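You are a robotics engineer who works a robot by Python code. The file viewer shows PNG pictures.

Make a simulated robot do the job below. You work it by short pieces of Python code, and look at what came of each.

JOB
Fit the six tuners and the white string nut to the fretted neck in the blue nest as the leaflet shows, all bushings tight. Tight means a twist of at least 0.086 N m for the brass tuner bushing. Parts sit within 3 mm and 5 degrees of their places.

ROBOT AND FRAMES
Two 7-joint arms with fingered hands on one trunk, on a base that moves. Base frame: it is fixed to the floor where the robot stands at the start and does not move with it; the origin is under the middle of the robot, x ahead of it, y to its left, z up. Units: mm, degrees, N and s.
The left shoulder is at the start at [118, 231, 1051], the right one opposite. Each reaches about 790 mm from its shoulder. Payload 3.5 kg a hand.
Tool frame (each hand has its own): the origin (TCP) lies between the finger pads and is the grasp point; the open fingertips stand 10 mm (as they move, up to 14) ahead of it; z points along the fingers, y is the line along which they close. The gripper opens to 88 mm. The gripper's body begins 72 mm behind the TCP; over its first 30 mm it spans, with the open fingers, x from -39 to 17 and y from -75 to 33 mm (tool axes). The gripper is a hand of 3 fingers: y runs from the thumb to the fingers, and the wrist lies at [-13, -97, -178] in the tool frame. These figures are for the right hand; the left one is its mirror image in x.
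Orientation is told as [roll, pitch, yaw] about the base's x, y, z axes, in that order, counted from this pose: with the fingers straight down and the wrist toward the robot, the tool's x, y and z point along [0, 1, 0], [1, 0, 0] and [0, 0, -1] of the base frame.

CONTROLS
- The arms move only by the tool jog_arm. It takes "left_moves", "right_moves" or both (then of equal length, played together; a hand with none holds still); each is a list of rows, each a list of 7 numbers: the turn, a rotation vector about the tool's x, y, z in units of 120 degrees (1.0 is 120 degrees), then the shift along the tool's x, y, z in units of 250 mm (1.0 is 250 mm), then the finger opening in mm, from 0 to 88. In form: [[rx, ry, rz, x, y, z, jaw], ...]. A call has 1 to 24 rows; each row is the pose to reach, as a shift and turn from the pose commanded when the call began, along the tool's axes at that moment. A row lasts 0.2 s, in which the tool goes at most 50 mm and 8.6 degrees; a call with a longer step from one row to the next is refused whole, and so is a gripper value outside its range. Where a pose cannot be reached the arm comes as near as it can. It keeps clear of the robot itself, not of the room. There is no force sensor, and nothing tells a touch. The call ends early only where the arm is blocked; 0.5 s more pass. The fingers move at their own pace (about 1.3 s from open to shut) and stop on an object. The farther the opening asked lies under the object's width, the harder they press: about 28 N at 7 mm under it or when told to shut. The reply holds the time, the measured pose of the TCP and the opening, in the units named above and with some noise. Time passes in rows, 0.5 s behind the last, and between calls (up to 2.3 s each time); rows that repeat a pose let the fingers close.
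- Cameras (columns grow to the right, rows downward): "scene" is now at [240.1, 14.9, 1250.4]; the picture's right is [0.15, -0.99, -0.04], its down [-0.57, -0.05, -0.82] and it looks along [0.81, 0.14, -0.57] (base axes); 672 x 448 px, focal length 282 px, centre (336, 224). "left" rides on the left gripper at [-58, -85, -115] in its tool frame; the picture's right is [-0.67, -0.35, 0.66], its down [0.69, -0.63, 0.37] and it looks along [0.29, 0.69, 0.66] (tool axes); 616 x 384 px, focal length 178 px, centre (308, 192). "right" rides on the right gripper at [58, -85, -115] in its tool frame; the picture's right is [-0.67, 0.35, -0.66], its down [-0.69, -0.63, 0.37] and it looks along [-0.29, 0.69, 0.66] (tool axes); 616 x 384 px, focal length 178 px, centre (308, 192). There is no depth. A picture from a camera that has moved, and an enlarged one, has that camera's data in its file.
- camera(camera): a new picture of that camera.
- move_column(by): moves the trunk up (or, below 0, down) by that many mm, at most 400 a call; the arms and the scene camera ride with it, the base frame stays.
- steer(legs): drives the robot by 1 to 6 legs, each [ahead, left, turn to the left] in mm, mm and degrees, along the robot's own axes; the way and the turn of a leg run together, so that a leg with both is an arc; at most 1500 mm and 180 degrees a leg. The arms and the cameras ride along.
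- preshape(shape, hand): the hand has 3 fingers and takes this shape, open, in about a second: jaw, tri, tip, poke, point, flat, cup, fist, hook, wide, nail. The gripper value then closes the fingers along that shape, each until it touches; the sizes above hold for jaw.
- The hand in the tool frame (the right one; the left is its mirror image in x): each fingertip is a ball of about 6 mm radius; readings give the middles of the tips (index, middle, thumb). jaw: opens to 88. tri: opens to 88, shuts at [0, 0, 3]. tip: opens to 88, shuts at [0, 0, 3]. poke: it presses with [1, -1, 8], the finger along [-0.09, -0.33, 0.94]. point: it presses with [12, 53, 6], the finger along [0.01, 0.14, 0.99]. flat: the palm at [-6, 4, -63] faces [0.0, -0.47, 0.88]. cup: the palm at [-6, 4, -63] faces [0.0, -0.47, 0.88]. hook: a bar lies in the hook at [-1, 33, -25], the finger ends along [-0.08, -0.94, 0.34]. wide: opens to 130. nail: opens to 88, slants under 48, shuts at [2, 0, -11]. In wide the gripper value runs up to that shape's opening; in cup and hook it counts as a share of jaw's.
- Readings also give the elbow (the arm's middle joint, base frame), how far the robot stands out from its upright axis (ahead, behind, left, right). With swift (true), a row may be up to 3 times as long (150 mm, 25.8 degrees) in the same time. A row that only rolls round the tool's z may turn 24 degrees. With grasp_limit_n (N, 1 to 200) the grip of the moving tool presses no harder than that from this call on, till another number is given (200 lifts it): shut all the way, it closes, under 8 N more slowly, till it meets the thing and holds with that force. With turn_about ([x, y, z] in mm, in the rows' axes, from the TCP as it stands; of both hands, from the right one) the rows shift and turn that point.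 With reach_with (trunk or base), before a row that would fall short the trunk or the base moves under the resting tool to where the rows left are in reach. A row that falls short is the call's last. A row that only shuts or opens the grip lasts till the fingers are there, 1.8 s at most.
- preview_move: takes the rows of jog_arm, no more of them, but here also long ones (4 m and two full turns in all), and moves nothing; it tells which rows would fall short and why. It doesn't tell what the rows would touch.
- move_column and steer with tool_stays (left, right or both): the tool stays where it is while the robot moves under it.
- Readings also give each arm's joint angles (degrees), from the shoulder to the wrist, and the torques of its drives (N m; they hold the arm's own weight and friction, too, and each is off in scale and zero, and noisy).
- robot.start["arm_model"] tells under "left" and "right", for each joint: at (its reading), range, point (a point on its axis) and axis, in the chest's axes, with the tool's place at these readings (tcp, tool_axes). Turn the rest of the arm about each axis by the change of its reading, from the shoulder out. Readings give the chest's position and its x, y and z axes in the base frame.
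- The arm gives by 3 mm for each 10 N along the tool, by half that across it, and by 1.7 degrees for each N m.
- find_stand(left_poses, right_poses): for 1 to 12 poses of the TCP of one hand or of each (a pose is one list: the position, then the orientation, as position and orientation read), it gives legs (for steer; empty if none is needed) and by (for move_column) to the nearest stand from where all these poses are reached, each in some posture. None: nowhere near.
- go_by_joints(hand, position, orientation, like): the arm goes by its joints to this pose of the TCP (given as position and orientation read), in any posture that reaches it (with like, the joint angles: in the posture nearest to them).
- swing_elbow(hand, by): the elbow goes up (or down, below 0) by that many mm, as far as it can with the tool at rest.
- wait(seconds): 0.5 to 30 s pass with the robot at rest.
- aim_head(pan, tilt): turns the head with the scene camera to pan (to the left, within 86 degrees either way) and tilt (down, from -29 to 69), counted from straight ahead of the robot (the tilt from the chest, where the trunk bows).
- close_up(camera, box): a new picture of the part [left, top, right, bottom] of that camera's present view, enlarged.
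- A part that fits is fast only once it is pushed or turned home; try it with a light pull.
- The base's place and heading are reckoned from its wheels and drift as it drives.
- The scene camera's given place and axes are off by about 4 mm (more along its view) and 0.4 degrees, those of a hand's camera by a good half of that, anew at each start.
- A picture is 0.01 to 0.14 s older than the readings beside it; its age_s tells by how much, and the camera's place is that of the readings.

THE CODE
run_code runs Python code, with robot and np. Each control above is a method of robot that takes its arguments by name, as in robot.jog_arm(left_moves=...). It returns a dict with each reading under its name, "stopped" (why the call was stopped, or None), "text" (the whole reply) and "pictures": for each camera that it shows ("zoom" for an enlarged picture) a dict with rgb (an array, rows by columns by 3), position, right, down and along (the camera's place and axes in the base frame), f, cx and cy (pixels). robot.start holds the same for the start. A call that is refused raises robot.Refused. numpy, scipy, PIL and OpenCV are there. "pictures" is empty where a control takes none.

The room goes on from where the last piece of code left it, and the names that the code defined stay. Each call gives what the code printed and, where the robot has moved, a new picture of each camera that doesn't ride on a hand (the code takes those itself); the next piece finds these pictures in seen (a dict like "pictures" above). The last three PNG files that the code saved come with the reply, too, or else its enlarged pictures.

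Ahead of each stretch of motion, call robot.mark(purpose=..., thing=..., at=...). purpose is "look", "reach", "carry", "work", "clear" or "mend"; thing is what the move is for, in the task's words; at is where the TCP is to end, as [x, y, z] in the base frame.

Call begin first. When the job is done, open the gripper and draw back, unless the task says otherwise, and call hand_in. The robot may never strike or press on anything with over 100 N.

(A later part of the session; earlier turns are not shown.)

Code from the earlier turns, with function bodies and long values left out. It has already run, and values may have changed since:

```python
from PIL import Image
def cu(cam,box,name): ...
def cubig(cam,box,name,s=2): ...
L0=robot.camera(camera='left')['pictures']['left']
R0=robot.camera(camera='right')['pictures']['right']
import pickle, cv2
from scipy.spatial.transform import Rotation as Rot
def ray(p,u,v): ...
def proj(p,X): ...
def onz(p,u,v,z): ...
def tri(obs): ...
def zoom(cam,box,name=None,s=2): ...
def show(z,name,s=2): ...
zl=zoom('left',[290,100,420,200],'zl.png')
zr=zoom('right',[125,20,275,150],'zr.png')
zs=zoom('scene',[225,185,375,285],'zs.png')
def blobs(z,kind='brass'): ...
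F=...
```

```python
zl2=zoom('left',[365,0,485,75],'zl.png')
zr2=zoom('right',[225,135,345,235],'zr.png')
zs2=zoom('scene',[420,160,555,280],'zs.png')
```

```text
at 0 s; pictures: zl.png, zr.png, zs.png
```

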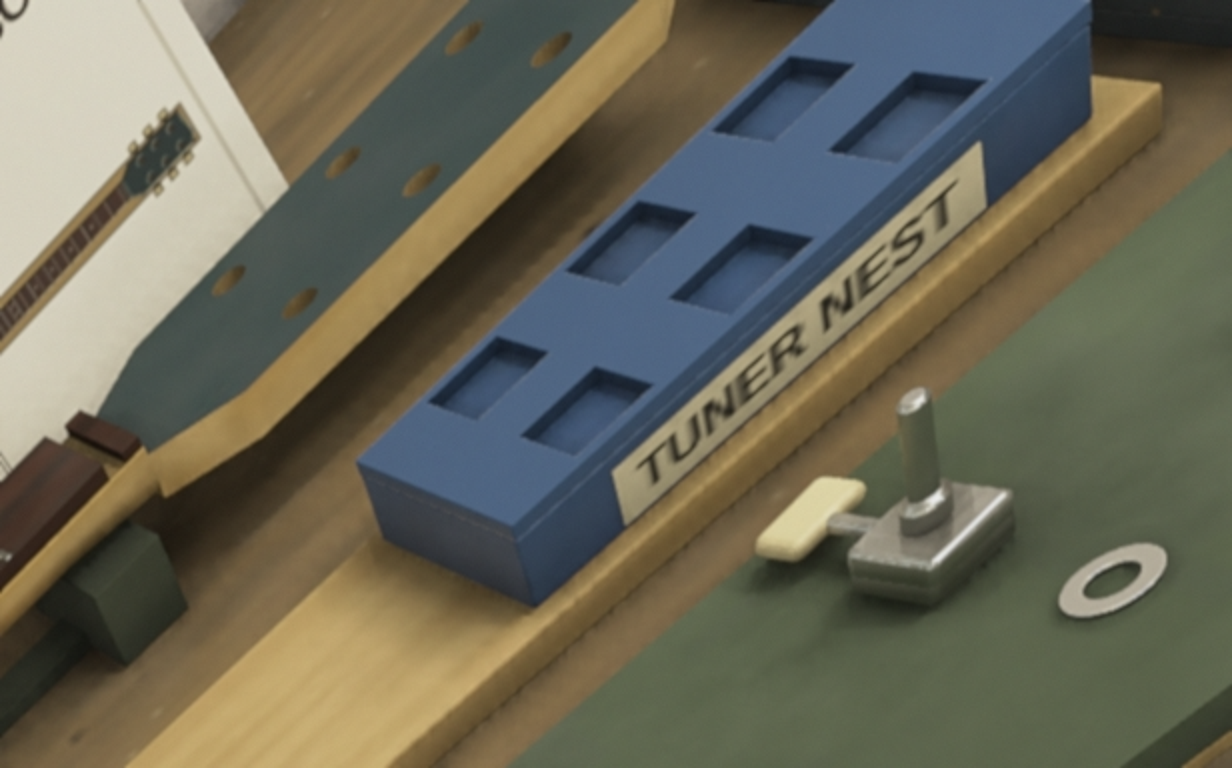

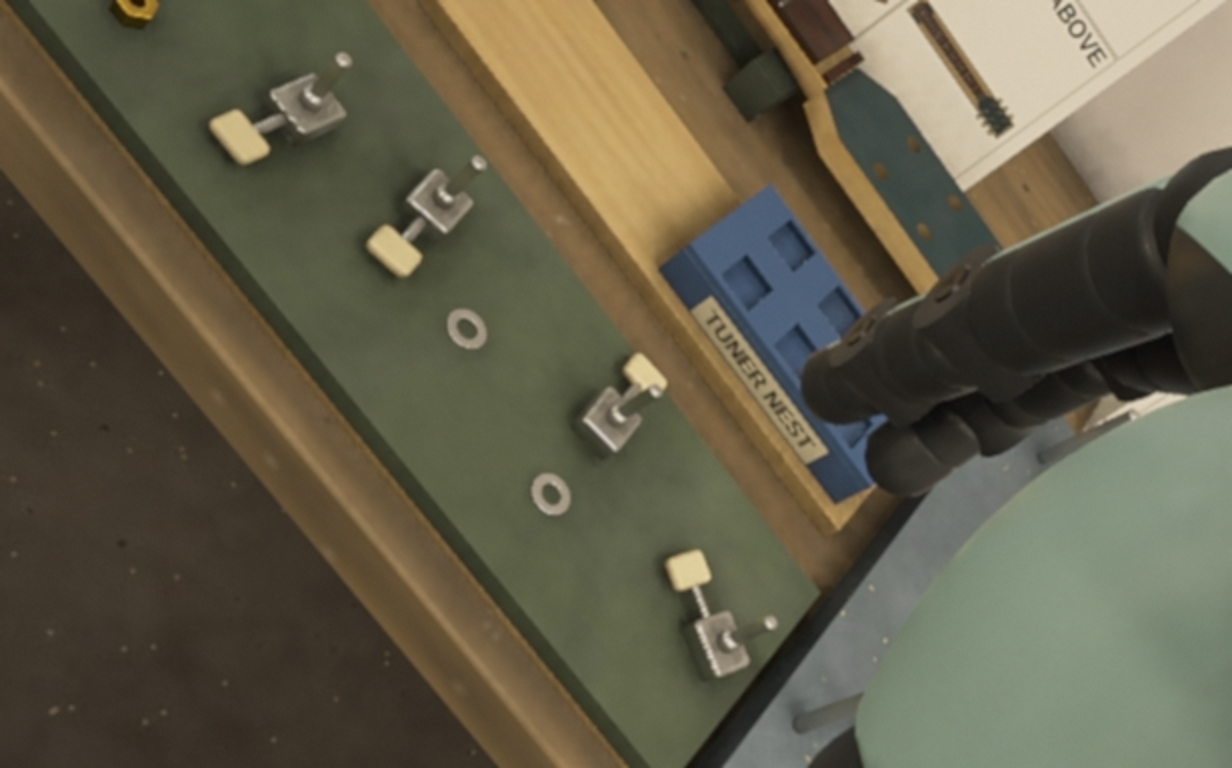

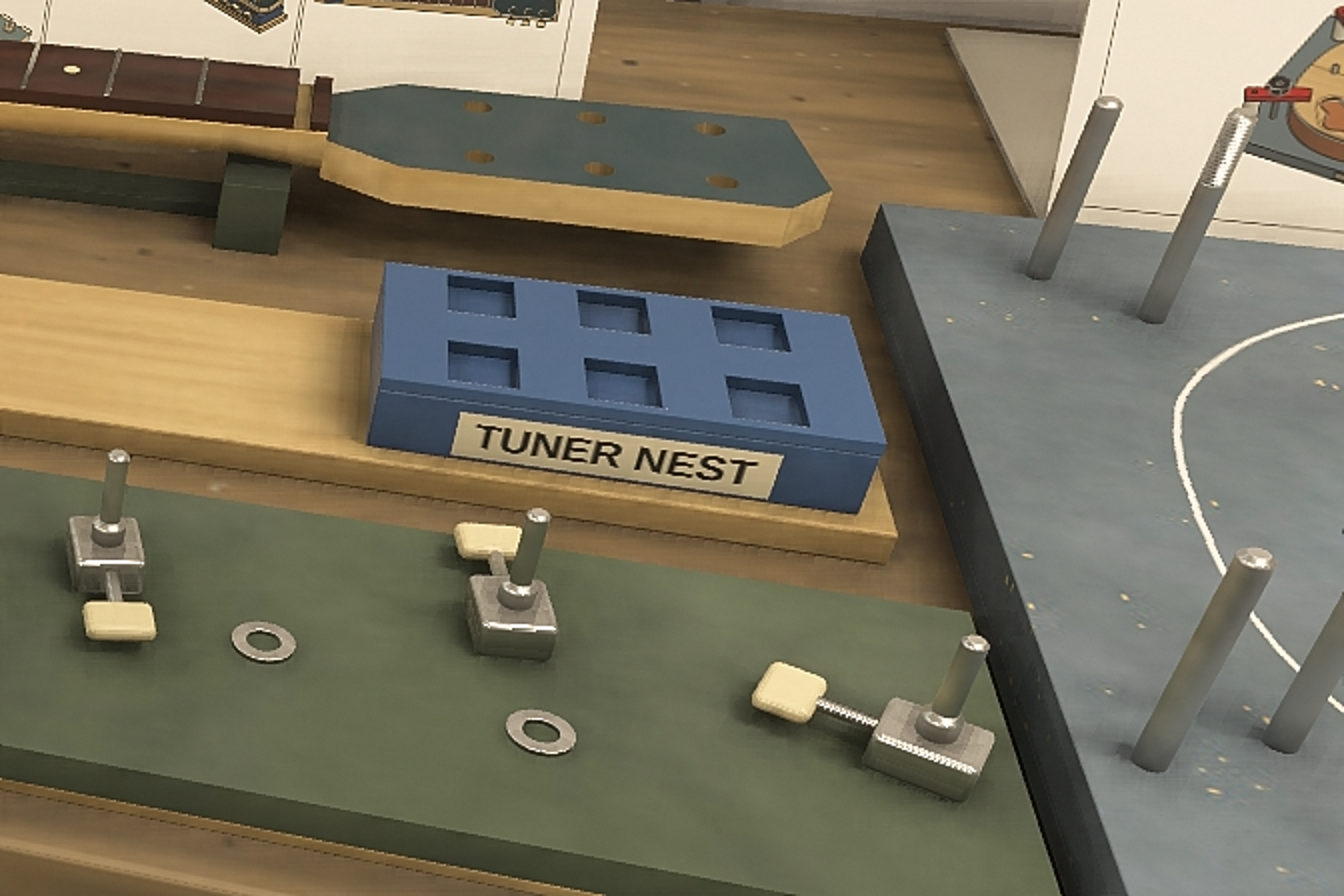

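```python
G={
'nestFL':[(515,528),(660,270),(380,380)],
'nestBL':[(358,463),(772,186),(386,262)],
'nestFR':[None,None,(886,443)],
'hF1':[(300,302),(881,172),(480,157)],
'hB1':[(229,281),(913,145),(478,106)],
'hF2':[(421,180),(923,232),(599,169)],
'hB2':[(343,162),(955,202),(593,118)],
'hF3':[(551,49),None,(722,182)],
'hB3':[(463,38),None,(710,129)],
'p5':[(915,400),(656,391),(538,516)],
'wf3':[(1113,580),(551,494),(541,732)],
'wf2':[None,(467,328),(264,641)],
'p4':[None,(478,163),(119,456)],
'p6':[None,(770,624),(975,643)],
'pkF1a':[(524,434),(722,274),(448,380)],
'pkF1b':[(595,367),(748,253),(448,341)],
'pkF1c':[(652,385),(772,288),(517,348)],
'pkF1d':[(573,454),(747,311),(520,389)],
'pkF3a':[(831,152),None,(734,417)],
'pkF3b':[(916,72),None,(725,376)],
'pkF3c':[(987,81),None,(801,384)],
'pkF3d':[(895,162),None,(809,427)],
'pkB1a':[(429,402),(768,239),(448,311)],
'pkB1b':[(496,337),(792,220),(448,274)],
'pkB1c':[(547,352),(814,251),(514,282)],
'pkB1d':[(477,420),(794,272),(516,319)],
}
P0={}
for k,v in G.items():
    ob=[(z,a[0]/2,a[1]/2) for z,a in zip((zl2,zr2,zs2),v) if a]
    if len(ob)>1:
        X,e=tri(ob); P0[k]=X; print(k,X.round(1),e)
```

```text
nestFL [ 817.5 -143.3  889.2] [9.39, 11.42, 4.07]
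nestBL [ 914.8 -164.8  880.7] [2.23, 2.2, 1.33]
hF1 [ 987.9 -208.6  886.6] [3.22, 2.81, 2.24]
hB1 [1031.4 -216.5  886.4] [3.24, 3.18, 2.31]
hF2 [ 979.5 -247.5  887.1] [3.34, 3.05, 2.57]
hB2 [1024.6 -256.5  886.3] [3.22, 2.91, 2.65]
hF3 [ 987.5 -296.7  880. ] [1.38, 1.38]
hB3 [1033.9 -305.9  879.2] [1.34, 1.34]
p5 [ 738.5 -170.4  901.3] [2.13, 1.78, 1.84]
wf3 [ 696.1 -170.2  860.8] [2.05, 1.79, 2.09]
wf2 [ 721.9 -102.1  865.3] [1.36, 1.36]
p4 [749.5 -60.2 906.9] [0.97, 0.97]
p6 [ 686.5 -259.7  905.7] [1.45, 1.45]
pkF1a [ 851.1 -172.2  878.6] [11.54, 6.99, 5.39]
pkF1b [ 822.4 -165.   909.9] [2.58, 2.88, 4.7]
pkF1c [ 838.1 -188.8  891.1] [6.75, 4.47, 2.72]
pkF1d [ 876.6 -201.4  851.5] [5.68, 7.15, 6.83]
pkF3a [ 871.7 -274.8  857.9] [6.51, 6.51]
pkF3b [ 805.2 -238.   910.2] [3.22, 3.22]
pkF3c [ 813.3 -261.9  895.3] [4.34, 4.34]
pkF3d [ 889.2 -306.5  835. ] [1.49, 1.49]
pkB1a [ 896.7 -181.2  877.3] [11.66, 7.52, 4.94]
pkB1b [ 863.5 -173.   909.6] [2.49, 1.99, 4.14]
pkB1c [ 881.4 -196.9  890.7] [5.9, 3.98, 2.68]
pkB1d [ 926.4 -211.6  849.7] [4.99, 6.56, 6.55]
at 0 s; pictures: none, as the robot has not moved
```

```python
r=robot.camera(camera='scene'); print(r.keys()); print(r['text'])
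R00=np.array([[0,1,0],[1,0,0],[0,0,-1.]]).T
def Rof(o): return Rot.from_euler('xyz',o,degrees=True).as_matrix()@R00
def Oof(R): return Rot.from_matrix(R@R00.T).as_euler('xyz',degrees=True)
def row(p0,R0,p,R,jaw):
    rv=Rot.from_matrix(R0.T@R).as_rotvec(degrees=True)/120
    return [*map(float,rv),*map(float,R0.T@(np.array(p)-p0)/250),float(jaw)]
st=robot.start
pR=np.array(st['right_position']);RR=Rof(st['right_orientation'])
q=robot.preview_move(right_moves=[row(pR,RR,[566,-230,920],Rof([0,0,0]),30)]+[row(pR,RR,[566,-230,900],Rof([0,0,y]),30) for y in (30,60,90,120,150,179)])
print(q)
for p,(u,v) in ((L0,(520,330)),(R0,(122,343))):
    print([onz(p,u,v,z).round(0) for z in (50,150,250)])
```

```text
dict_keys(['stopped', 'text', 'taken', 'pictures'])
taken
{'stopped': None, 'text': 'right hand would fall short: row 3, 4, 5, 6, 7 (row 3: joint 7 at its end (1 is at the shoulder); short by 0.0 mm and 28.0 degrees; another posture of the arm reaches the last pose; with reach_with the robot looks for a place from which the rows are in reach)\nright fingertips at the last pose, as now bent (base frame): [[517.0, -234.0, 899.0], [516.0, -220.0, 898.0], [616.0, -231.0, 900.0]]', 'right hand would fall short': 'row 3, 4, 5, 6, 7 (row 3: joint 7 at its end (1 is at the shoulder); short by 0.0 mm and 28.0 degrees; another posture of the arm reaches the last pose; with reach_with the robot looks for a place from which the rows are in reach)', 'right fingertips at the last pose, as now bent (base frame)': [[517.0, -234.0, 899.0], [516.0, -220.0, 898.0], [616.0, -231.0, 900.0]], 'pictures': {}}
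[array([213., 184.,  50.]), array([225., 183., 150.]), array([237., 182., 250.])]
[array([ 212., -188.,   50.]), array([ 225., -178.,  150.]), array([ 237., -168.,  250.])]
at 0 s; pictures: scene
```

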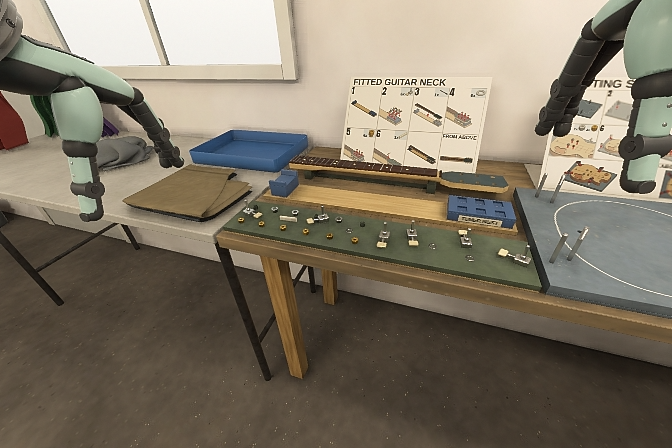

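```python
AM=robot.start['arm_model']
def rotm(a,deg):
    a=np.array(a,float);a/=np.linalg.norm(a);t=np.radians(deg)
    K=np.array([[0,-a[2],a[1]],[a[2],0,-a[0]],[-a[1],a[0],0]])
    return np.eye(3)+np.sin(t)*K+(1-np.cos(t))*K@K
def fk(h,q,cp,cR,full=False):
    m=AM[h];R=np.eye(3);t=np.zeros(3);pts=[];axs=[]
    for i in range(7):
        p=np.array(m['point'][i]);pts.append(cp+cR@(R@p+t));axs.append(cR@R@np.array(m['axis'][i]))
        Ri=rotm(m['axis'][i],q[i]-m['at'][i])
        t=t+R@(p-Ri@p);R=R@Ri
    P=cp+cR@(R@np.array(m['tcp'])+t);RT=cR@R@np.array(m['tool_axes']).T
    return (P,RT,np.array(pts),np.array(axs)) if full else (P,RT)
cp0=np.array(st['chest position']);cR0=np.array(st['chest axes']).T
print(fk('right',st['right_joint angles'],cp0,cR0))
def ik(h,P,R,q0,cp=cp0,cR=cR0,it=60,mid=0.0):
    rg=np.array(AM[h]['range']);q=np.array(q0,float)
    for k in range(it):
        p,r,pts,ax=fk(h,q,cp,cR,True)
        e=np.r_[P-p,200*Rot.from_matrix(R@r.T).as_rotvec()]
        if np.linalg.norm(e)<0.3 and k>3: break
        J=np.vstack([np.cross(ax,p-pts).T,200*ax.T])
        marg=np.minimum(q-rg[:,0],rg[:,1]-q)
        w=np.clip(marg/20,0.02,1)
        n=np.linalg.norm(e); e2=e*min(1,60/n)
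        Jp=(w[:,None]*J.T)@np.linalg.inv((J*w)@J.T+25*np.eye(6))
        g=np.where(q-rg[:,0]<20,20-(q-rg[:,0]),0)-np.where(rg[:,1]-q<20,20-(rg[:,1]-q),0)
        dq=np.degrees(Jp@e2)+(0.15*(np.eye(7)-Jp@J)@g if k<it-15 else 0)
        q=np.clip(q+dq,rg[:,0]+2,rg[:,1]-2)
    return q,np.linalg.norm(e)
def yawrange(h,P,q0,y0=0,cp=cp0,cR=cR0):
    q,e=ik(h,np.array(P,float),Rof([0,0,y0]),q0,cp,cR,it=150)
    if e>1: return None
    out=[]
    for s in (-1,1):
        qq=q.copy();y=y0
        while abs(y-y0)<260:
            q2,e=ik(h,np.array(P,float),Rof([0,0,y+s*10]),qq,cp,cR,it=40)
            if e>1:break
            qq=q2;y+=s*10
        out.append((y,qq.round(0).tolist()))
    return q.round(0).tolist(),out
qa=np.array(st['right_joint angles'])
for P in ([566,-230,910],[520,-200,910],[566,-130,910],[370,20,875],[370,310,875],[700,-100,890]):
    for q0 in (qa,[100,60,-60,90,-20,-100,30]):
        print(P,yawrange('right',P,q0,y0=20 if P[1]<100 else 70))
```

```text
(array([ 447.51244135, -121.69321016, 1180.22832922]), array([[-1.05985743e-03,  9.99928793e-01,  3.26471558e-03],
       [ 9.99999664e-01,  1.03425409e-03,  7.40829653e-04],
       [ 7.11265201e-04,  3.29416334e-03, -1.00002534e+00]]))
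[566, -230, 910] ([98.0, 85.0, -75.0, 115.0, -120.0, 65.0, -157.0], [(-240, [92.0, 62.0, -61.0, 70.0, -94.0, 120.0, 52.0]), (30, [107.0, 86.0, -87.0, 112.0, -106.0, 54.0, -170.0])])
[566, -230, 910] ([83.0, -18.0, 55.0, 114.0, 41.0, -160.0, 14.0], [(-110, [90.0, -21.0, 50.0, 82.0, -28.0, -157.0, 135.0]), (200, [124.0, -8.0, 117.0, 60.0, -63.0, -152.0, -168.0])])
[520, -200, 910] ([99.0, 86.0, -74.0, 126.0, -126.0, 69.0, -147.0], [(-240, [80.0, 62.0, -43.0, 87.0, -102.0, 120.0, 66.0]), (30, [98.0, 87.0, -74.0, 124.0, -117.0, 62.0, -160.0])])
[520, -200, 910] None
[566, -130, 910] ([102.0, 69.0, -75.0, 114.0, -131.0, 75.0, -145.0], [(-240, [94.0, 51.0, -58.0, 72.0, -95.0, 112.0, 67.0]), (40, [105.0, 72.0, -81.0, 110.0, -111.0, 59.0, -169.0])])
[566, -130, 910] ([71.0, -21.0, 29.0, 113.0, 47.0, -158.0, 36.0], [(-50, [70.0, -21.0, 12.0, 101.0, 7.0, -158.0, 98.0]), (20, [71.0, -21.0, 29.0, 113.0, 47.0, -158.0, 36.0])])
[370, 20, 875] ([118.0, 39.0, -85.0, 138.0, -152.0, 102.0, -102.0], [(-240, [65.0, 17.0, -28.0, 115.0, -147.0, 135.0, 100.0]), (80, [112.0, 55.0, -86.0, 132.0, -115.0, 49.0, -163.0])])
[370, 20, 875] None
[370, 310, 875] ([117.0, -3.0, -76.0, 74.0, -125.0, 65.0, -159.0], [(0, [136.0, -21.0, -84.0, 53.0, -134.0, 102.0, -108.0]), (80, [125.0, -1.0, -85.0, 72.0, -102.0, 50.0, -169.0])])
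[370, 310, 875] ([90.0, -17.0, -46.0, 73.0, 70.0, -98.0, 50.0], [(0, [133.0, -21.0, -81.0, 53.0, 107.0, -106.0, 137.0]), (130, [110.0, -19.0, -49.0, 36.0, 124.0, -94.0, -30.0])])
[700, -100, 890] ([103.0, 48.0, -76.0, 75.0, -123.0, 67.0, -164.0], [(-70, [115.0, 17.0, -95.0, 33.0, -144.0, 119.0, -113.0]), (20, [103.0, 48.0, -76.0, 75.0, -123.0, 67.0, -164.0])])
[700, -100, 890] ([76.0, 7.0, 7.0, 73.0, 49.0, -115.0, 34.0], [(-70, [99.0, -5.0, 19.0, 32.0, 3.0, -133.0, 128.0]), (80, [93.0, 15.0, 13.0, 34.0, 80.0, -120.0, -26.0])])
at 0 s; pictures: none, as the robot has not moved
```

```python
for i in range(4):
    p=robot.camera(camera='right')['pictures']['right']; s=robot.camera(camera='scene')['pictures']['scene']
    print(p['position'],p['along'],s['position'],s['along'])
S0=robot.start['pictures']['scene']
th=np.radians(-10.85);U=np.array([np.cos(th),np.sin(th),0]);V=np.array([-np.sin(th),np.cos(th),0])
for nm,(a,b),z in (('edge',(0,485),847),('edge',(1340,760),847),('matedge',(0,380),860),('mat',(1340,630),860),('leg',(450,690),780)):
    X=onz(zs,a/2,b/2,z);print(nm,X.round(0),X@U,X@V)
for nm,(a,b),z in (('legfoot',(298,378),0),('thinleg',(268,380),0),('leafTL',(353,77),1075),('leafTR',(491,77),1075)):
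    X=onz(S0,a,b,z);print(nm,X.round(0),X@U,X@V)
X,e=tri([(S0,352.5,77),(R0,327,31),(L0,261,51)]);print(X,e,X@U,X@V)
X,e=tri([(S0,492,77),(R0,383,121)]);print(X,e,X@U,X@V)
for P,y in (([360,261,875],50),([410,248,900],70),([400,140,875],0),([360,-33,875],20),([556,-282,910],20),([556,-282,910],-160),([700,-170,890],0),([410,-355,890],20)):
    q=robot.preview_move(right_moves=[row(pR,RR,np.array(P)+[0,0,60],Rof([0,0,max(y,-80)]),30),row(pR,RR,P,Rof([0,0,y]),30)])
    print(P,y,q['text'].split('\n')[0])
```

```text
[ 366.8  -62.5 1290.6] [ 0.6929 -0.2855 -0.662 ] [ 240.1   14.9 1250.4] [ 0.807   0.1435 -0.5729]
[ 366.8  -62.5 1290.6] [ 0.6929 -0.2855 -0.662 ] [ 240.1   14.9 1250.4] [ 0.807   0.1435 -0.5729]
[ 366.8  -62.5 1290.6] [ 0.6929 -0.2855 -0.662 ] [ 240.1   14.9 1250.4] [ 0.807   0.1435 -0.5729]
[ 366.8  -62.5 1290.6] [ 0.6929 -0.2855 -0.662 ] [ 240.1   14.9 1250.4] [ 0.807   0.1435 -0.5729]
edge [724. 371. 847.] 640.8730050008862 500.56792871192215
edge [656.  15. 847.] 641.5571805804083 138.47826551233075
matedge [753. 382. 860.] 667.260046963597 516.4287959576623
mat [685.  17. 860.] 669.8048459281929 145.3912055105537
leg [728. 259. 780.] 665.980828285558 391.4019572987361
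legfoot [826. 323.   0.] 750.6449091613766 472.9721312455097
thinleg [802. 452.   0.] 702.1209796086407 594.6309209926629
leafTL [1549.  143. 1075.] 1494.2394742499566 432.43947475670745
leafTR [1461. -370. 1075.] 1504.8777050252108 -88.69342912576057
[1253.00884795  116.60709194 1115.13347511] [0.76, 4.19, 4.71] 1208.6593161391108 350.3869923833753
[1121.19788561 -265.69568386 1123.71196025] [0.14, 0.14] 1151.168773620609 -49.89338397412885
[360, 261, 875] 50 every row is in reach
[410, 248, 900] 70 every row is in reach
[400, 140, 875] 0 every row is in reach
[360, -33, 875] 20 right hand would fall short: row 1, 2 (row 1: joint 4 at its end (1 is at the shoulder); short by 30.0 mm and 2.0 degrees; the last pose is in reach with the trunk moved by 50.0 mm; with reach_with the robot looks for a place from which the rows are in reach)
[556, -282, 910] 20 every row is in reach
[556, -282, 910] -160 every row is in reach
[700, -170, 890] 0 every row is in reach
[410, -355, 890] 20 right hand would fall short: row 1, 2 (row 1: joint 7 at its end (1 is at the shoulder); short by 45.0 mm and 3.0 degrees; another posture of the arm reaches the last pose; with reach_with the robot looks for a place from which the rows are in reach)
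at 0 s; pictures: scene
```

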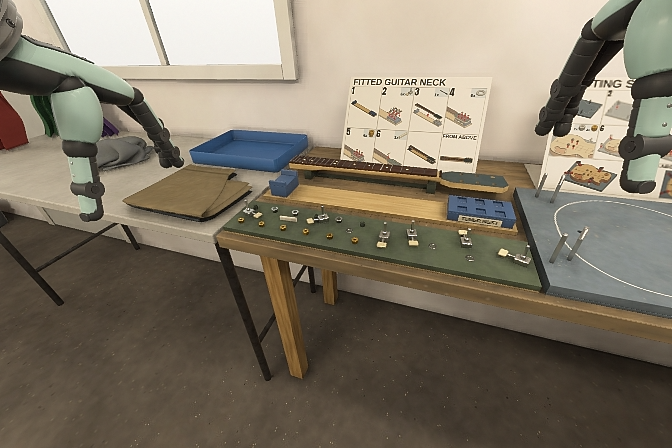

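```python
def pv(P,ys,h='right',p0=None,R0=None):
    p0=pR if p0 is None else p0; R0=RR if R0 is None else R0
    rows=[row(p0,R0,np.array(P)+[0,0,60],Rof([0,0,ys[0]]),30)]+[row(p0,R0,P,Rof([0,0,y]),30) for y in ys]
    t=robot.preview_move(**{h+'_moves':rows})['text'].split('\n')[0]
    return 'ok' if 'every row' in t else t[28:130]
items={'b1':(700,491,872,[30]),'b1b':(700,491,872,[60]),'b3':(700,373,872,[20]),'b6':(700,197,872,[0]),'b6b':(700,197,872,[-30]),'t1':(752,478,885,[70]),'t1b':(752,478,885,[20]),'t6':(723,-126,885,[0]),'t6b':(723,-126,885,[-30]),'t4':(747,82,885,[0]),'wf3':(715,-36,870,[-20]),'nut':(742,372,868,[0]),
'nestB1':(918,-10,910,[10,-40,-90,-130,-170]),'nestF3':(874,-94,910,[10,-40,-90,-130,-170]),'nestB3':(918,-94,910,[10,-40,-90,-130,-170]),'neck':(1039,80,880,[0])}
for uc,vc in ((300,220),(310,190),(280,200)):
    print('---',uc,vc)
    for k,(u,v,z,ys) in items.items(): print(k,ys,pv([u-uc,v-vc,z],ys))
```

```text
--- 300 220
b1 [30]  row 1 (row 1: the arm would meet the robot's body; short by 45.0 mm and 3.0 degrees; another posture 
b1b [60] ok
b3 [20] ok
b6 [0] ok
b6b [-30] ok
t1 [70]  row 1 (row 1: joint 7 at its end (1 is at the shoulder); short by 5.0 mm and 1.0 degrees; another pos
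t1b [20]  row 1, 2 (row 1: the arm would meet the robot's body; short by 44.0 mm and 2.0 degrees; another postu
t6 [0] ok
t6b [-30] ok
t4 [0] ok
wf3 [-20]  row 1, 2 (row 1: joint 4, 5 at its end (1 is at the shoulder); short by 45.0 mm and 3.0 degrees; anot
nut [0] ok
nestB1 [10, -40, -90, -130, -170]  row 6 (row 6: joint 3, 6 at its end (1 is at the shoulder); short by 1.0 mm and 12.0 degrees; no clea
nestF3 [10, -40, -90, -130, -170] ok
nestB3 [10, -40, -90, -130, -170]  row 6 (row 6: joint 3, 6 at its end (1 is at the shoulder); short by 2.0 mm and 8.0 degrees; no clear
neck [0] ok
--- 310 190
b1 [30]  row 1, 2 (row 1: the arm would meet the robot's body; short by 90.0 mm and 5.0 degrees; no clear post
b1b [60]  row 1 (row 1: the arm would meet the robot's body; short by 24.0 mm and 3.0 degrees; another posture 
b3 [20] ok
b6 [0] ok
b6b [-30] ok
t1 [70]  row 1, 2 (row 1: the arm would meet the other arm; short by 16.0 mm and 2.0 degrees; another posture 
t1b [20]  row 1, 2 (row 1: the arm would meet the robot's body; short by 83.0 mm and 3.0 degrees; no clear post
t6 [0] ok
t6b [-30]  row 2 (row 2: joint 4 at its end (1 is at the shoulder); short by 58.0 mm and 0.0 degrees; another po
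t4 [0] ok
wf3 [-20]  row 1, 2 (row 1: joint 4 at its end (1 is at the shoulder); short by 66.0 mm and 4.0 degrees; the las
nut [0] ok
nestB1 [10, -40, -90, -130, -170] ok
nestF3 [10, -40, -90, -130, -170] ok
nestB3 [10, -40, -90, -130, -170] ok
neck [0] ok
--- 280 200
b1 [30]  row 1, 2 (row 1: the arm would meet the robot's body; short by 71.0 mm and 4.0 degrees; no clear post
b1b [60]  row 1 (row 1: the arm would meet the other arm; short by 16.0 mm and 2.0 degrees; another posture of 
b3 [20] ok
b6 [0] ok
b6b [-30] ok
t1 [70]  row 1, 2 (row 1: joint 7 at its end (1 is at the shoulder); short by 28.0 mm and 4.0 degrees; another
t1b [20]  row 1, 2 (row 1: the arm would meet the other arm; short by 76.0 mm and 3.0 degrees; no clear posture
t6 [0] ok
t6b [-30] ok
t4 [0] ok
wf3 [-20]  row 2 (row 2: joint 4, 5 at its end (1 is at the shoulder); short by 59.0 mm and 0.0 degrees; another
nut [0] ok
nestB1 [10, -40, -90, -130, -170]  row 6 (row 6: joint 3, 6 at its end (1 is at the shoulder); short by 2.0 mm and 32.0 degrees; no clea
nestF3 [10, -40, -90, -130, -170] ok
nestB3 [10, -40, -90, -130, -170]  row 6 (row 6: joint 6 at its end (1 is at the shoulder); short by 0.0 mm and 27.0 degrees; no clear p
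neck [0] ok
at 0 s; pictures: scene
```

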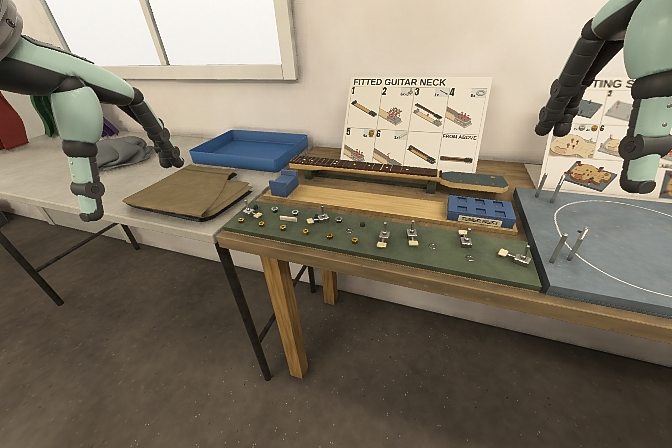

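```python
items={'b1':(700,491,872,[30]),'b1b':(700,491,872,[50]),'b6':(700,197,872,[0]),'t1':(752,478,885,[50]),'t1b':(752,478,885,[20]),'t6':(723,-126,885,[-10]),'t6b':(723,-126,885,[-40]),'t4':(747,82,885,[0]),'wf3':(715,-36,870,[-10]),'wf2':(728,36,870,[0]),'nut':(742,372,868,[0]),
'nestB1':(918,-10,910,[10,-40,-90,-130,-170]),'nestF3':(874,-94,910,[10,-40,-90,-130,-170]),'nestB3':(918,-94,910,[10,-40,-90,-130,-170]),'neck':(1039,80,880,[0])}
for uc,vc,dz in ((300,245,0),(310,245,60),(320,245,100),(300,235,60),(330,250,130)):
    print('---',uc,vc,dz)
    for k,(u,v,z,ys) in items.items():
        t=pv([u-uc,v-vc,z-dz],ys)
        if t!='ok':print(k,ys,t)
```

```text
--- 300 245 0
wf3 [-10]  row 1, 2 (row 1: joint 4, 5 at its end (1 is at the shoulder); short by 34.0 mm and 1.0 degrees; anot
wf2 [0]  row 1, 2 (row 1: joint 4, 5 at its end (1 is at the shoulder); short by 12.0 mm and 0.0 degrees; anot
nestB1 [10, -40, -90, -130, -170]  row 6 (row 6: joint 3, 6 at its end (1 is at the shoulder); short by 2.0 mm and 8.0 degrees; no clear
nestB3 [10, -40, -90, -130, -170]  row 6 (row 6: joint 3, 6 at its end (1 is at the shoulder); short by 2.0 mm and 9.0 degrees; no clear
--- 310 245 60
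wf3 [-10]  row 1, 2 (row 1: joint 4, 5 at its end (1 is at the shoulder); short by 113.0 mm and 3.0 degrees; ano
wf2 [0]  row 1, 2 (row 1: joint 4, 5 at its end (1 is at the shoulder); short by 85.0 mm and 0.0 degrees; anot
--- 320 245 100
t6 [-10]  row 1 (row 1: joint 2, 4 at its end (1 is at the shoulder); short by 92.0 mm and 2.0 degrees; another
t6b [-40]  row 1, 2 (row 1: joint 4, 5 at its end (1 is at the shoulder); short by 128.0 mm and 12.0 degrees; an
t4 [0]  row 1, 2 (row 1: joint 4, 5 at its end (1 is at the shoulder); short by 72.0 mm and 0.0 degrees; anot
wf3 [-10]  row 1, 2 (row 1: joint 4, 5 at its end (1 is at the shoulder); short by 159.0 mm and 4.0 degrees; ano
wf2 [0]  row 1, 2 (row 1: joint 4, 5 at its end (1 is at the shoulder); short by 133.0 mm and 0.0 degrees; ano
--- 300 235 60
wf3 [-10]  row 1, 2 (row 1: joint 4, 5 at its end (1 is at the shoulder); short by 98.0 mm and 2.0 degrees; anot
wf2 [0]  row 1, 2 (row 1: joint 4, 5 at its end (1 is at the shoulder); short by 64.0 mm and 0.0 degrees; anot
nestB3 [10, -40, -90, -130, -170]  row 6 (row 6: joint 6 at its end (1 is at the shoulder); short by 2.0 mm and 4.0 degrees; the last po
--- 330 250 130
b6 [0]  row 1, 2 (row 1: joint 4, 5 at its end (1 is at the shoulder); short by 119.0 mm and 0.0 degrees; ano
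t6b [-40]  row 1, 2 (row 1: joint 4, 5 at its end (1 is at the shoulder); short by 186.0 mm and 16.0 degrees; an
t4 [0]  row 1, 2 (row 1: joint 4, 5 at its end (1 is at the shoulder); short by 115.0 mm and 0.0 degrees; ano
wf3 [-10]  row 1, 2 (row 1: joint 4, 5 at its end (1 is at the shoulder); short by 198.0 mm and 4.0 degrees; ano
wf2 [0]  row 1, 2 (row 1: joint 4 at its end (1 is at the shoulder); short by 182.0 mm and 0.0 degrees; anothe
at 0 s; pictures: scene
```

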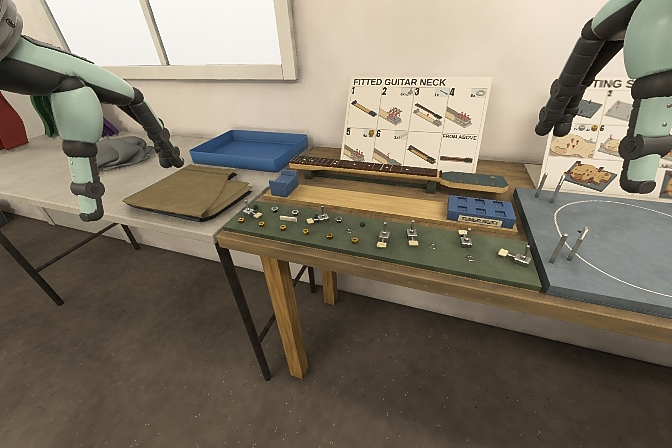

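```python
robot.mark(purpose='reach',thing='the bench with the tuners and the blue nest',at=[760,-20,1177])
r=robot.steer(legs=[[323,220,-10.85]]); print(r['text'])
r=robot.aim_head(pan=-5,tilt=36); print(r['text'])
```

```text
time: 3.0
left_position: [814.9, 334.2, 1144.8]
left_orientation: [0.0, 0.1, -10.6]
left_opening: 87.7
left_shape: jaw
left_fingertips: [[-4.5, 48.6, 1.5], [9.2, 49.9, 3.0], [0.6, -49.6, 1.3]]
left_joint angles: [121.5, 87.9, -49.9, 117.9, 144.8, -127.9, 106.6]
left_joint torques: [7.65, 1.22, 3.57, -2.51, -0.24, 0.1, 0.08]
left_elbow: [672.2, 607.2, 1177.3]
right_position: [758.6, -14.0, 1176.6]
right_orientation: [0.0, 0.1, -10.7]
right_opening: 87.8
right_shape: jaw
right_fingertips: [[4.9, 49.1, 2.1], [-9.1, 50.9, 2.9], [0.5, -49.9, 1.5]]
right_joint angles: [145.2, 70.0, -72.8, 108.0, -120.2, 121.6, -150.6]
right_joint torques: [10.7, 0.14, 4.69, -3.59, -0.38, -0.41, 0.08]
right_elbow: [544.6, -245.8, 1248.1]
trunk travel left (down, up): [-125.0, 330.0]
robot x, y, heading: [338.7, 184.2, -10.9]
stands out: [515.0, 261.0, 541.0, 454.0]
chest position: [396.1, 178.0, 1039.2]
chest axes: [[0.942, -0.1775, -0.2849], [0.1851, 0.9827, -0.0004], [0.2801, -0.0524, 0.9585]]
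head pan, tilt: [8.7, 18.6]
time: 4.2
left_position: [815.0, 334.2, 1144.6]
left_orientation: [0.0, 0.1, -10.6]
left_opening: 87.7
left_shape: jaw
left_fingertips: [[-4.5, 48.6, 1.5], [9.2, 49.9, 3.0], [0.6, -49.6, 1.3]]
left_joint angles: [121.5, 87.9, -49.9, 117.9, 144.7, -127.9, 106.5]
left_joint torques: [7.72, 0.82, 3.47, -2.65, -0.23, 0.07, 0.08]
left_elbow: [672.2, 607.2, 1177.3]
right_position: [758.8, -14.1, 1176.4]
right_orientation: [0.0, 0.1, -10.7]
right_opening: 87.8
right_shape: jaw
right_fingertips: [[4.9, 49.1, 2.1], [-9.1, 50.9, 2.9], [0.5, -49.9, 1.5]]
right_joint angles: [145.2, 70.0, -72.8, 108.0, -120.2, 121.6, -150.6]
right_joint torques: [10.57, -0.25, 4.59, -3.51, -0.38, -0.36, 0.01]
right_elbow: [544.6, -245.8, 1248.1]
trunk travel left (down, up): [-125.0, 330.0]
robot x, y, heading: [338.6, 184.2, -10.9]
stands out: [515.0, 261.0, 541.0, 454.0]
chest position: [396.0, 178.1, 1039.2]
chest axes: [[0.942, -0.1775, -0.285], [0.1851, 0.9827, -0.0004], [0.2801, -0.0523, 0.9585]]
head pan, tilt: [-5.0, 35.9]
at 4 s; pictures: scene
```

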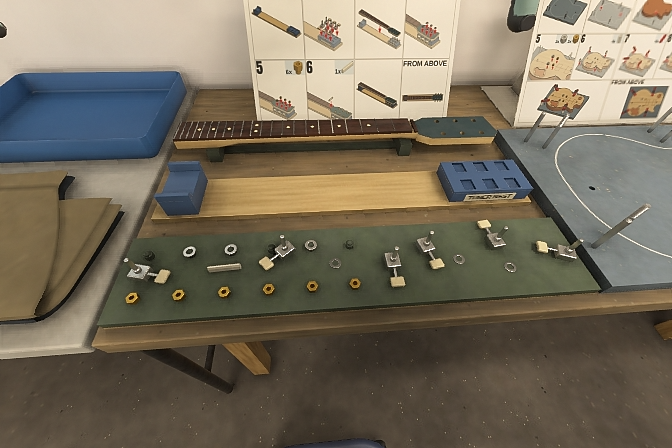

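```python
import time
TH=-10.85
RW=Rot.from_euler('z',TH,degrees=True).as_matrix()   # W->base
def toW(p): return RW.T@np.asarray(p,float)
def toB(p): return RW@np.asarray(p,float)
SZ={'scene':(672,448),'left':(616,384),'right':(616,384)}
F0={'scene':282.3,'left':178.3,'right':178.3}
def cvt(p,cam):
    v=dict(p); 
    for k in ('position','right','down','along'): v[k]=toW(p[k])
    v['cam']=cam; return v
def mosaic(cam,box,s=6):
    W,H=SZ[cam]; tw,thh=W/s,H/s
    l,t,r_,b=box; l=max(0,l);t=max(0,t);r_=min(W,r_);b=min(H,b)
    ow,oh=int(round((r_-l)*s)),int(round((b-t)*s))
    out=np.zeros((oh,ow,3),np.uint8); f=None
    nx=int(np.ceil((r_-l)/(tw-2)));ny=int(np.ceil((b-t)/(thh-2)))
    for j in range(ny):
        for i in range(nx):
            x0=min(l+i*(tw-2),W-tw);y0=min(t+j*(thh-2),H-thh)
            z=robot.close_up(camera=cam,box=[float(x0),float(y0),float(x0+tw),float(y0+thh)])['pictures']['zoom']
            if f is None:
                f=z['f'];CX=(W/2-l)*s;CY=(H/2-t)*s;z0=z
            k=f/z['f']
            M=np.array([[k,0,CX-0.5-k*(z['cx']-0.5)],[0,k,CY-0.5-k*(z['cy']-0.5)]])
            w=cv2.warpAffine(z['rgb'],M,(ow,oh),flags=cv2.INTER_LINEAR)
            mk=np.zeros(z['rgb'].shape[:2],np.uint8);mk[2:-2,2:-2]=255
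            m=cv2.warpAffine(mk,M,(ow,oh),flags=cv2.INTER_NEAREST)>0
            out[m]=w[m]
    v=cvt(z0,cam);v.update(rgb=out,f=f,cx=CX,cy=CY)
    return v
t0=time.time()
S1=mosaic('scene',[110,105,610,325]);print(time.time()-t0,S1['rgb'].shape,S1['f'],S1['position'])
R1f=cvt(robot.camera(camera='right')['pictures']['right'],'right');L1f=cvt(robot.camera(camera='left')['pictures']['left'],'left')
show(R1f,'R.png');show(L1f,'L.png')
Image.fromarray(S1['rgb']).resize((1500,660),Image.LANCZOS).save('S.png')
```

```text
13.563107013702393 (1320, 3000, 3) 1693.0 [ 523.21992982  242.42383349 1225.2       ]
at 4 s; pictures: R.png, L.png, S.png
```

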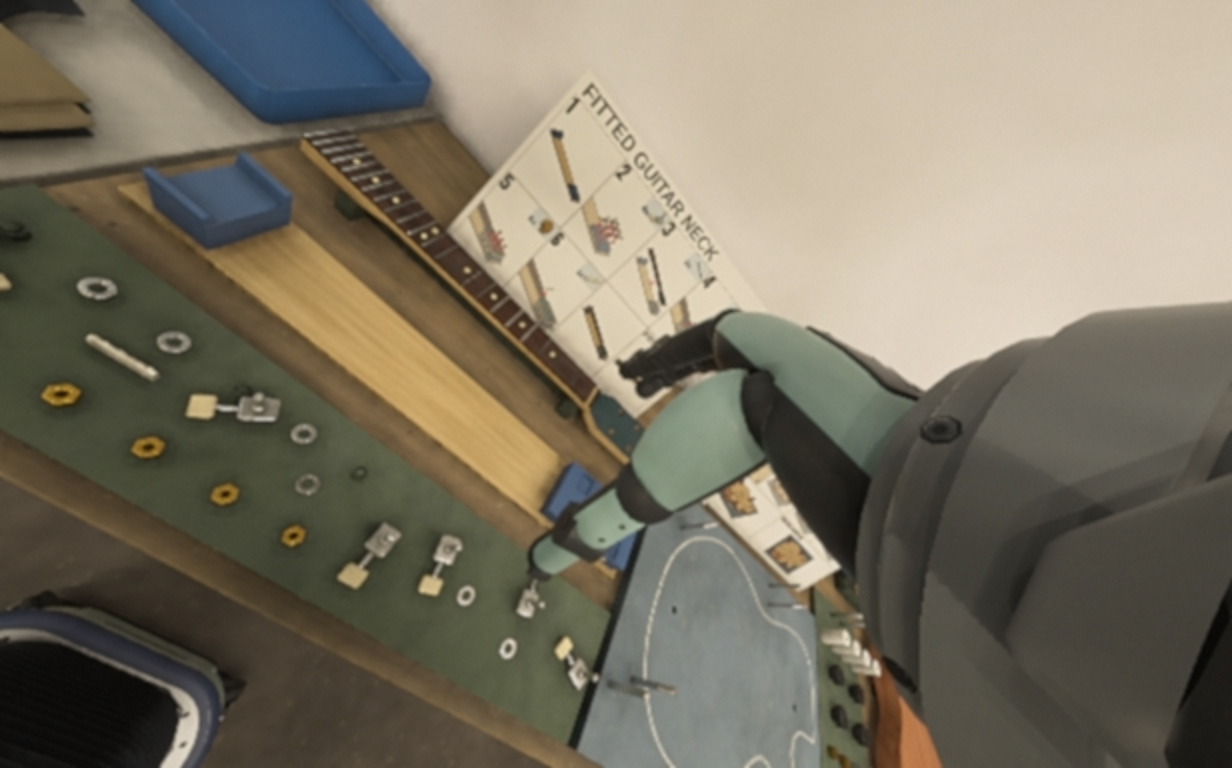

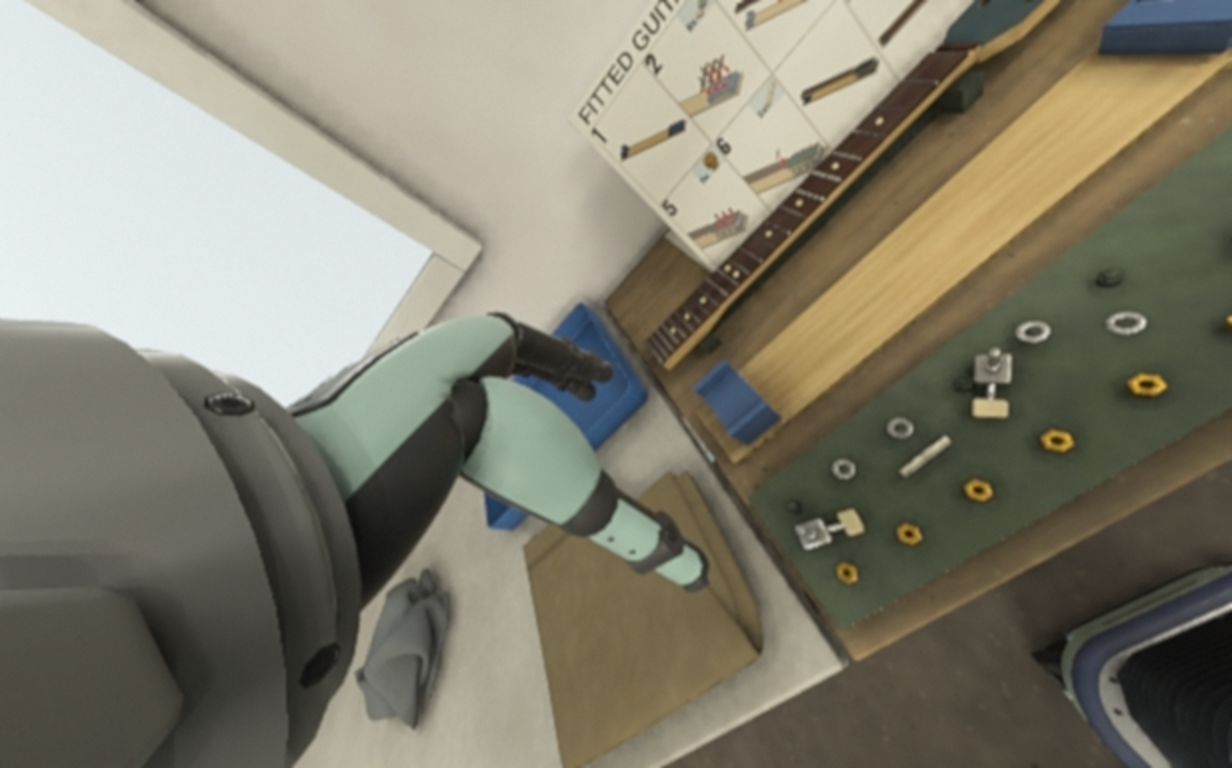

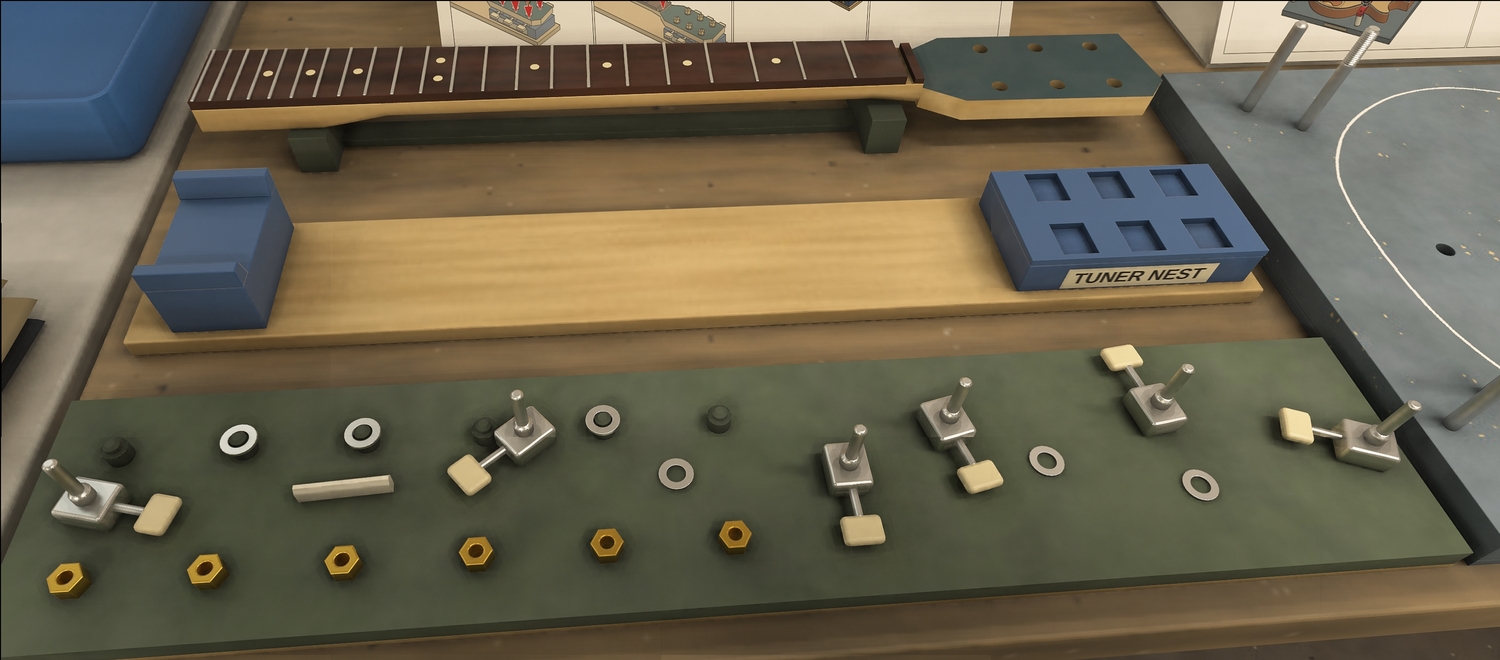

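```python
R1=mosaic('right',[10,60,330,360]);L1=mosaic('left',[310,0,616,310])
def ortho(v,u0,u1,v0,v1,z,res=0.2):
    # picture up = +u, picture right = -v
    us=np.arange(u1,u0,-res)-res/2;vs=np.arange(v1,v0,-res)-res/2
    X=np.stack(np.broadcast_arrays(us[:,None],vs[None,:],np.float64(z)),-1)
    p=proj(v,X).astype(np.float32)-0.5
    return cv2.remap(v['rgb'],p[...,0],p[...,1],cv2.INTER_CUBIC)
def grid(im,u0,u1,v0,v1,res,step=10):
    im=im.copy()
    for u in np.arange(np.ceil(u0/step)*step,u1,step):
        y=int((u1-u)/res);cv2.line(im,(0,y),(12,y),(255,255,0),1);cv2.putText(im,'%d'%u,(14,y+4),0,0.4,(255,255,0),1)
    for v in np.arange(np.ceil(v0/step)*step,v1,step):
        x=int((v1-v)/res);cv2.line(im,(x,0),(x,10),(255,255,0),1);cv2.putText(im,'%d'%v,(x-12,22),0,0.4,(255,255,0),1)
    return im
def save(im,n): Image.fromarray(im).save(n)
b=(670,800,170,520)
save(np.vstack([grid(ortho(v,*b,868,0.3),*b,0.3,20) for v in (S1,R1,L1)]),'o1.png')
b=(840,960,-150,50)
save(np.vstack([grid(ortho(v,*b,882,0.2),*b,0.2,10) for v in (S1,)]),'o2.png')
```

```text
at 4 s; pictures: o1.png, o2.png
```

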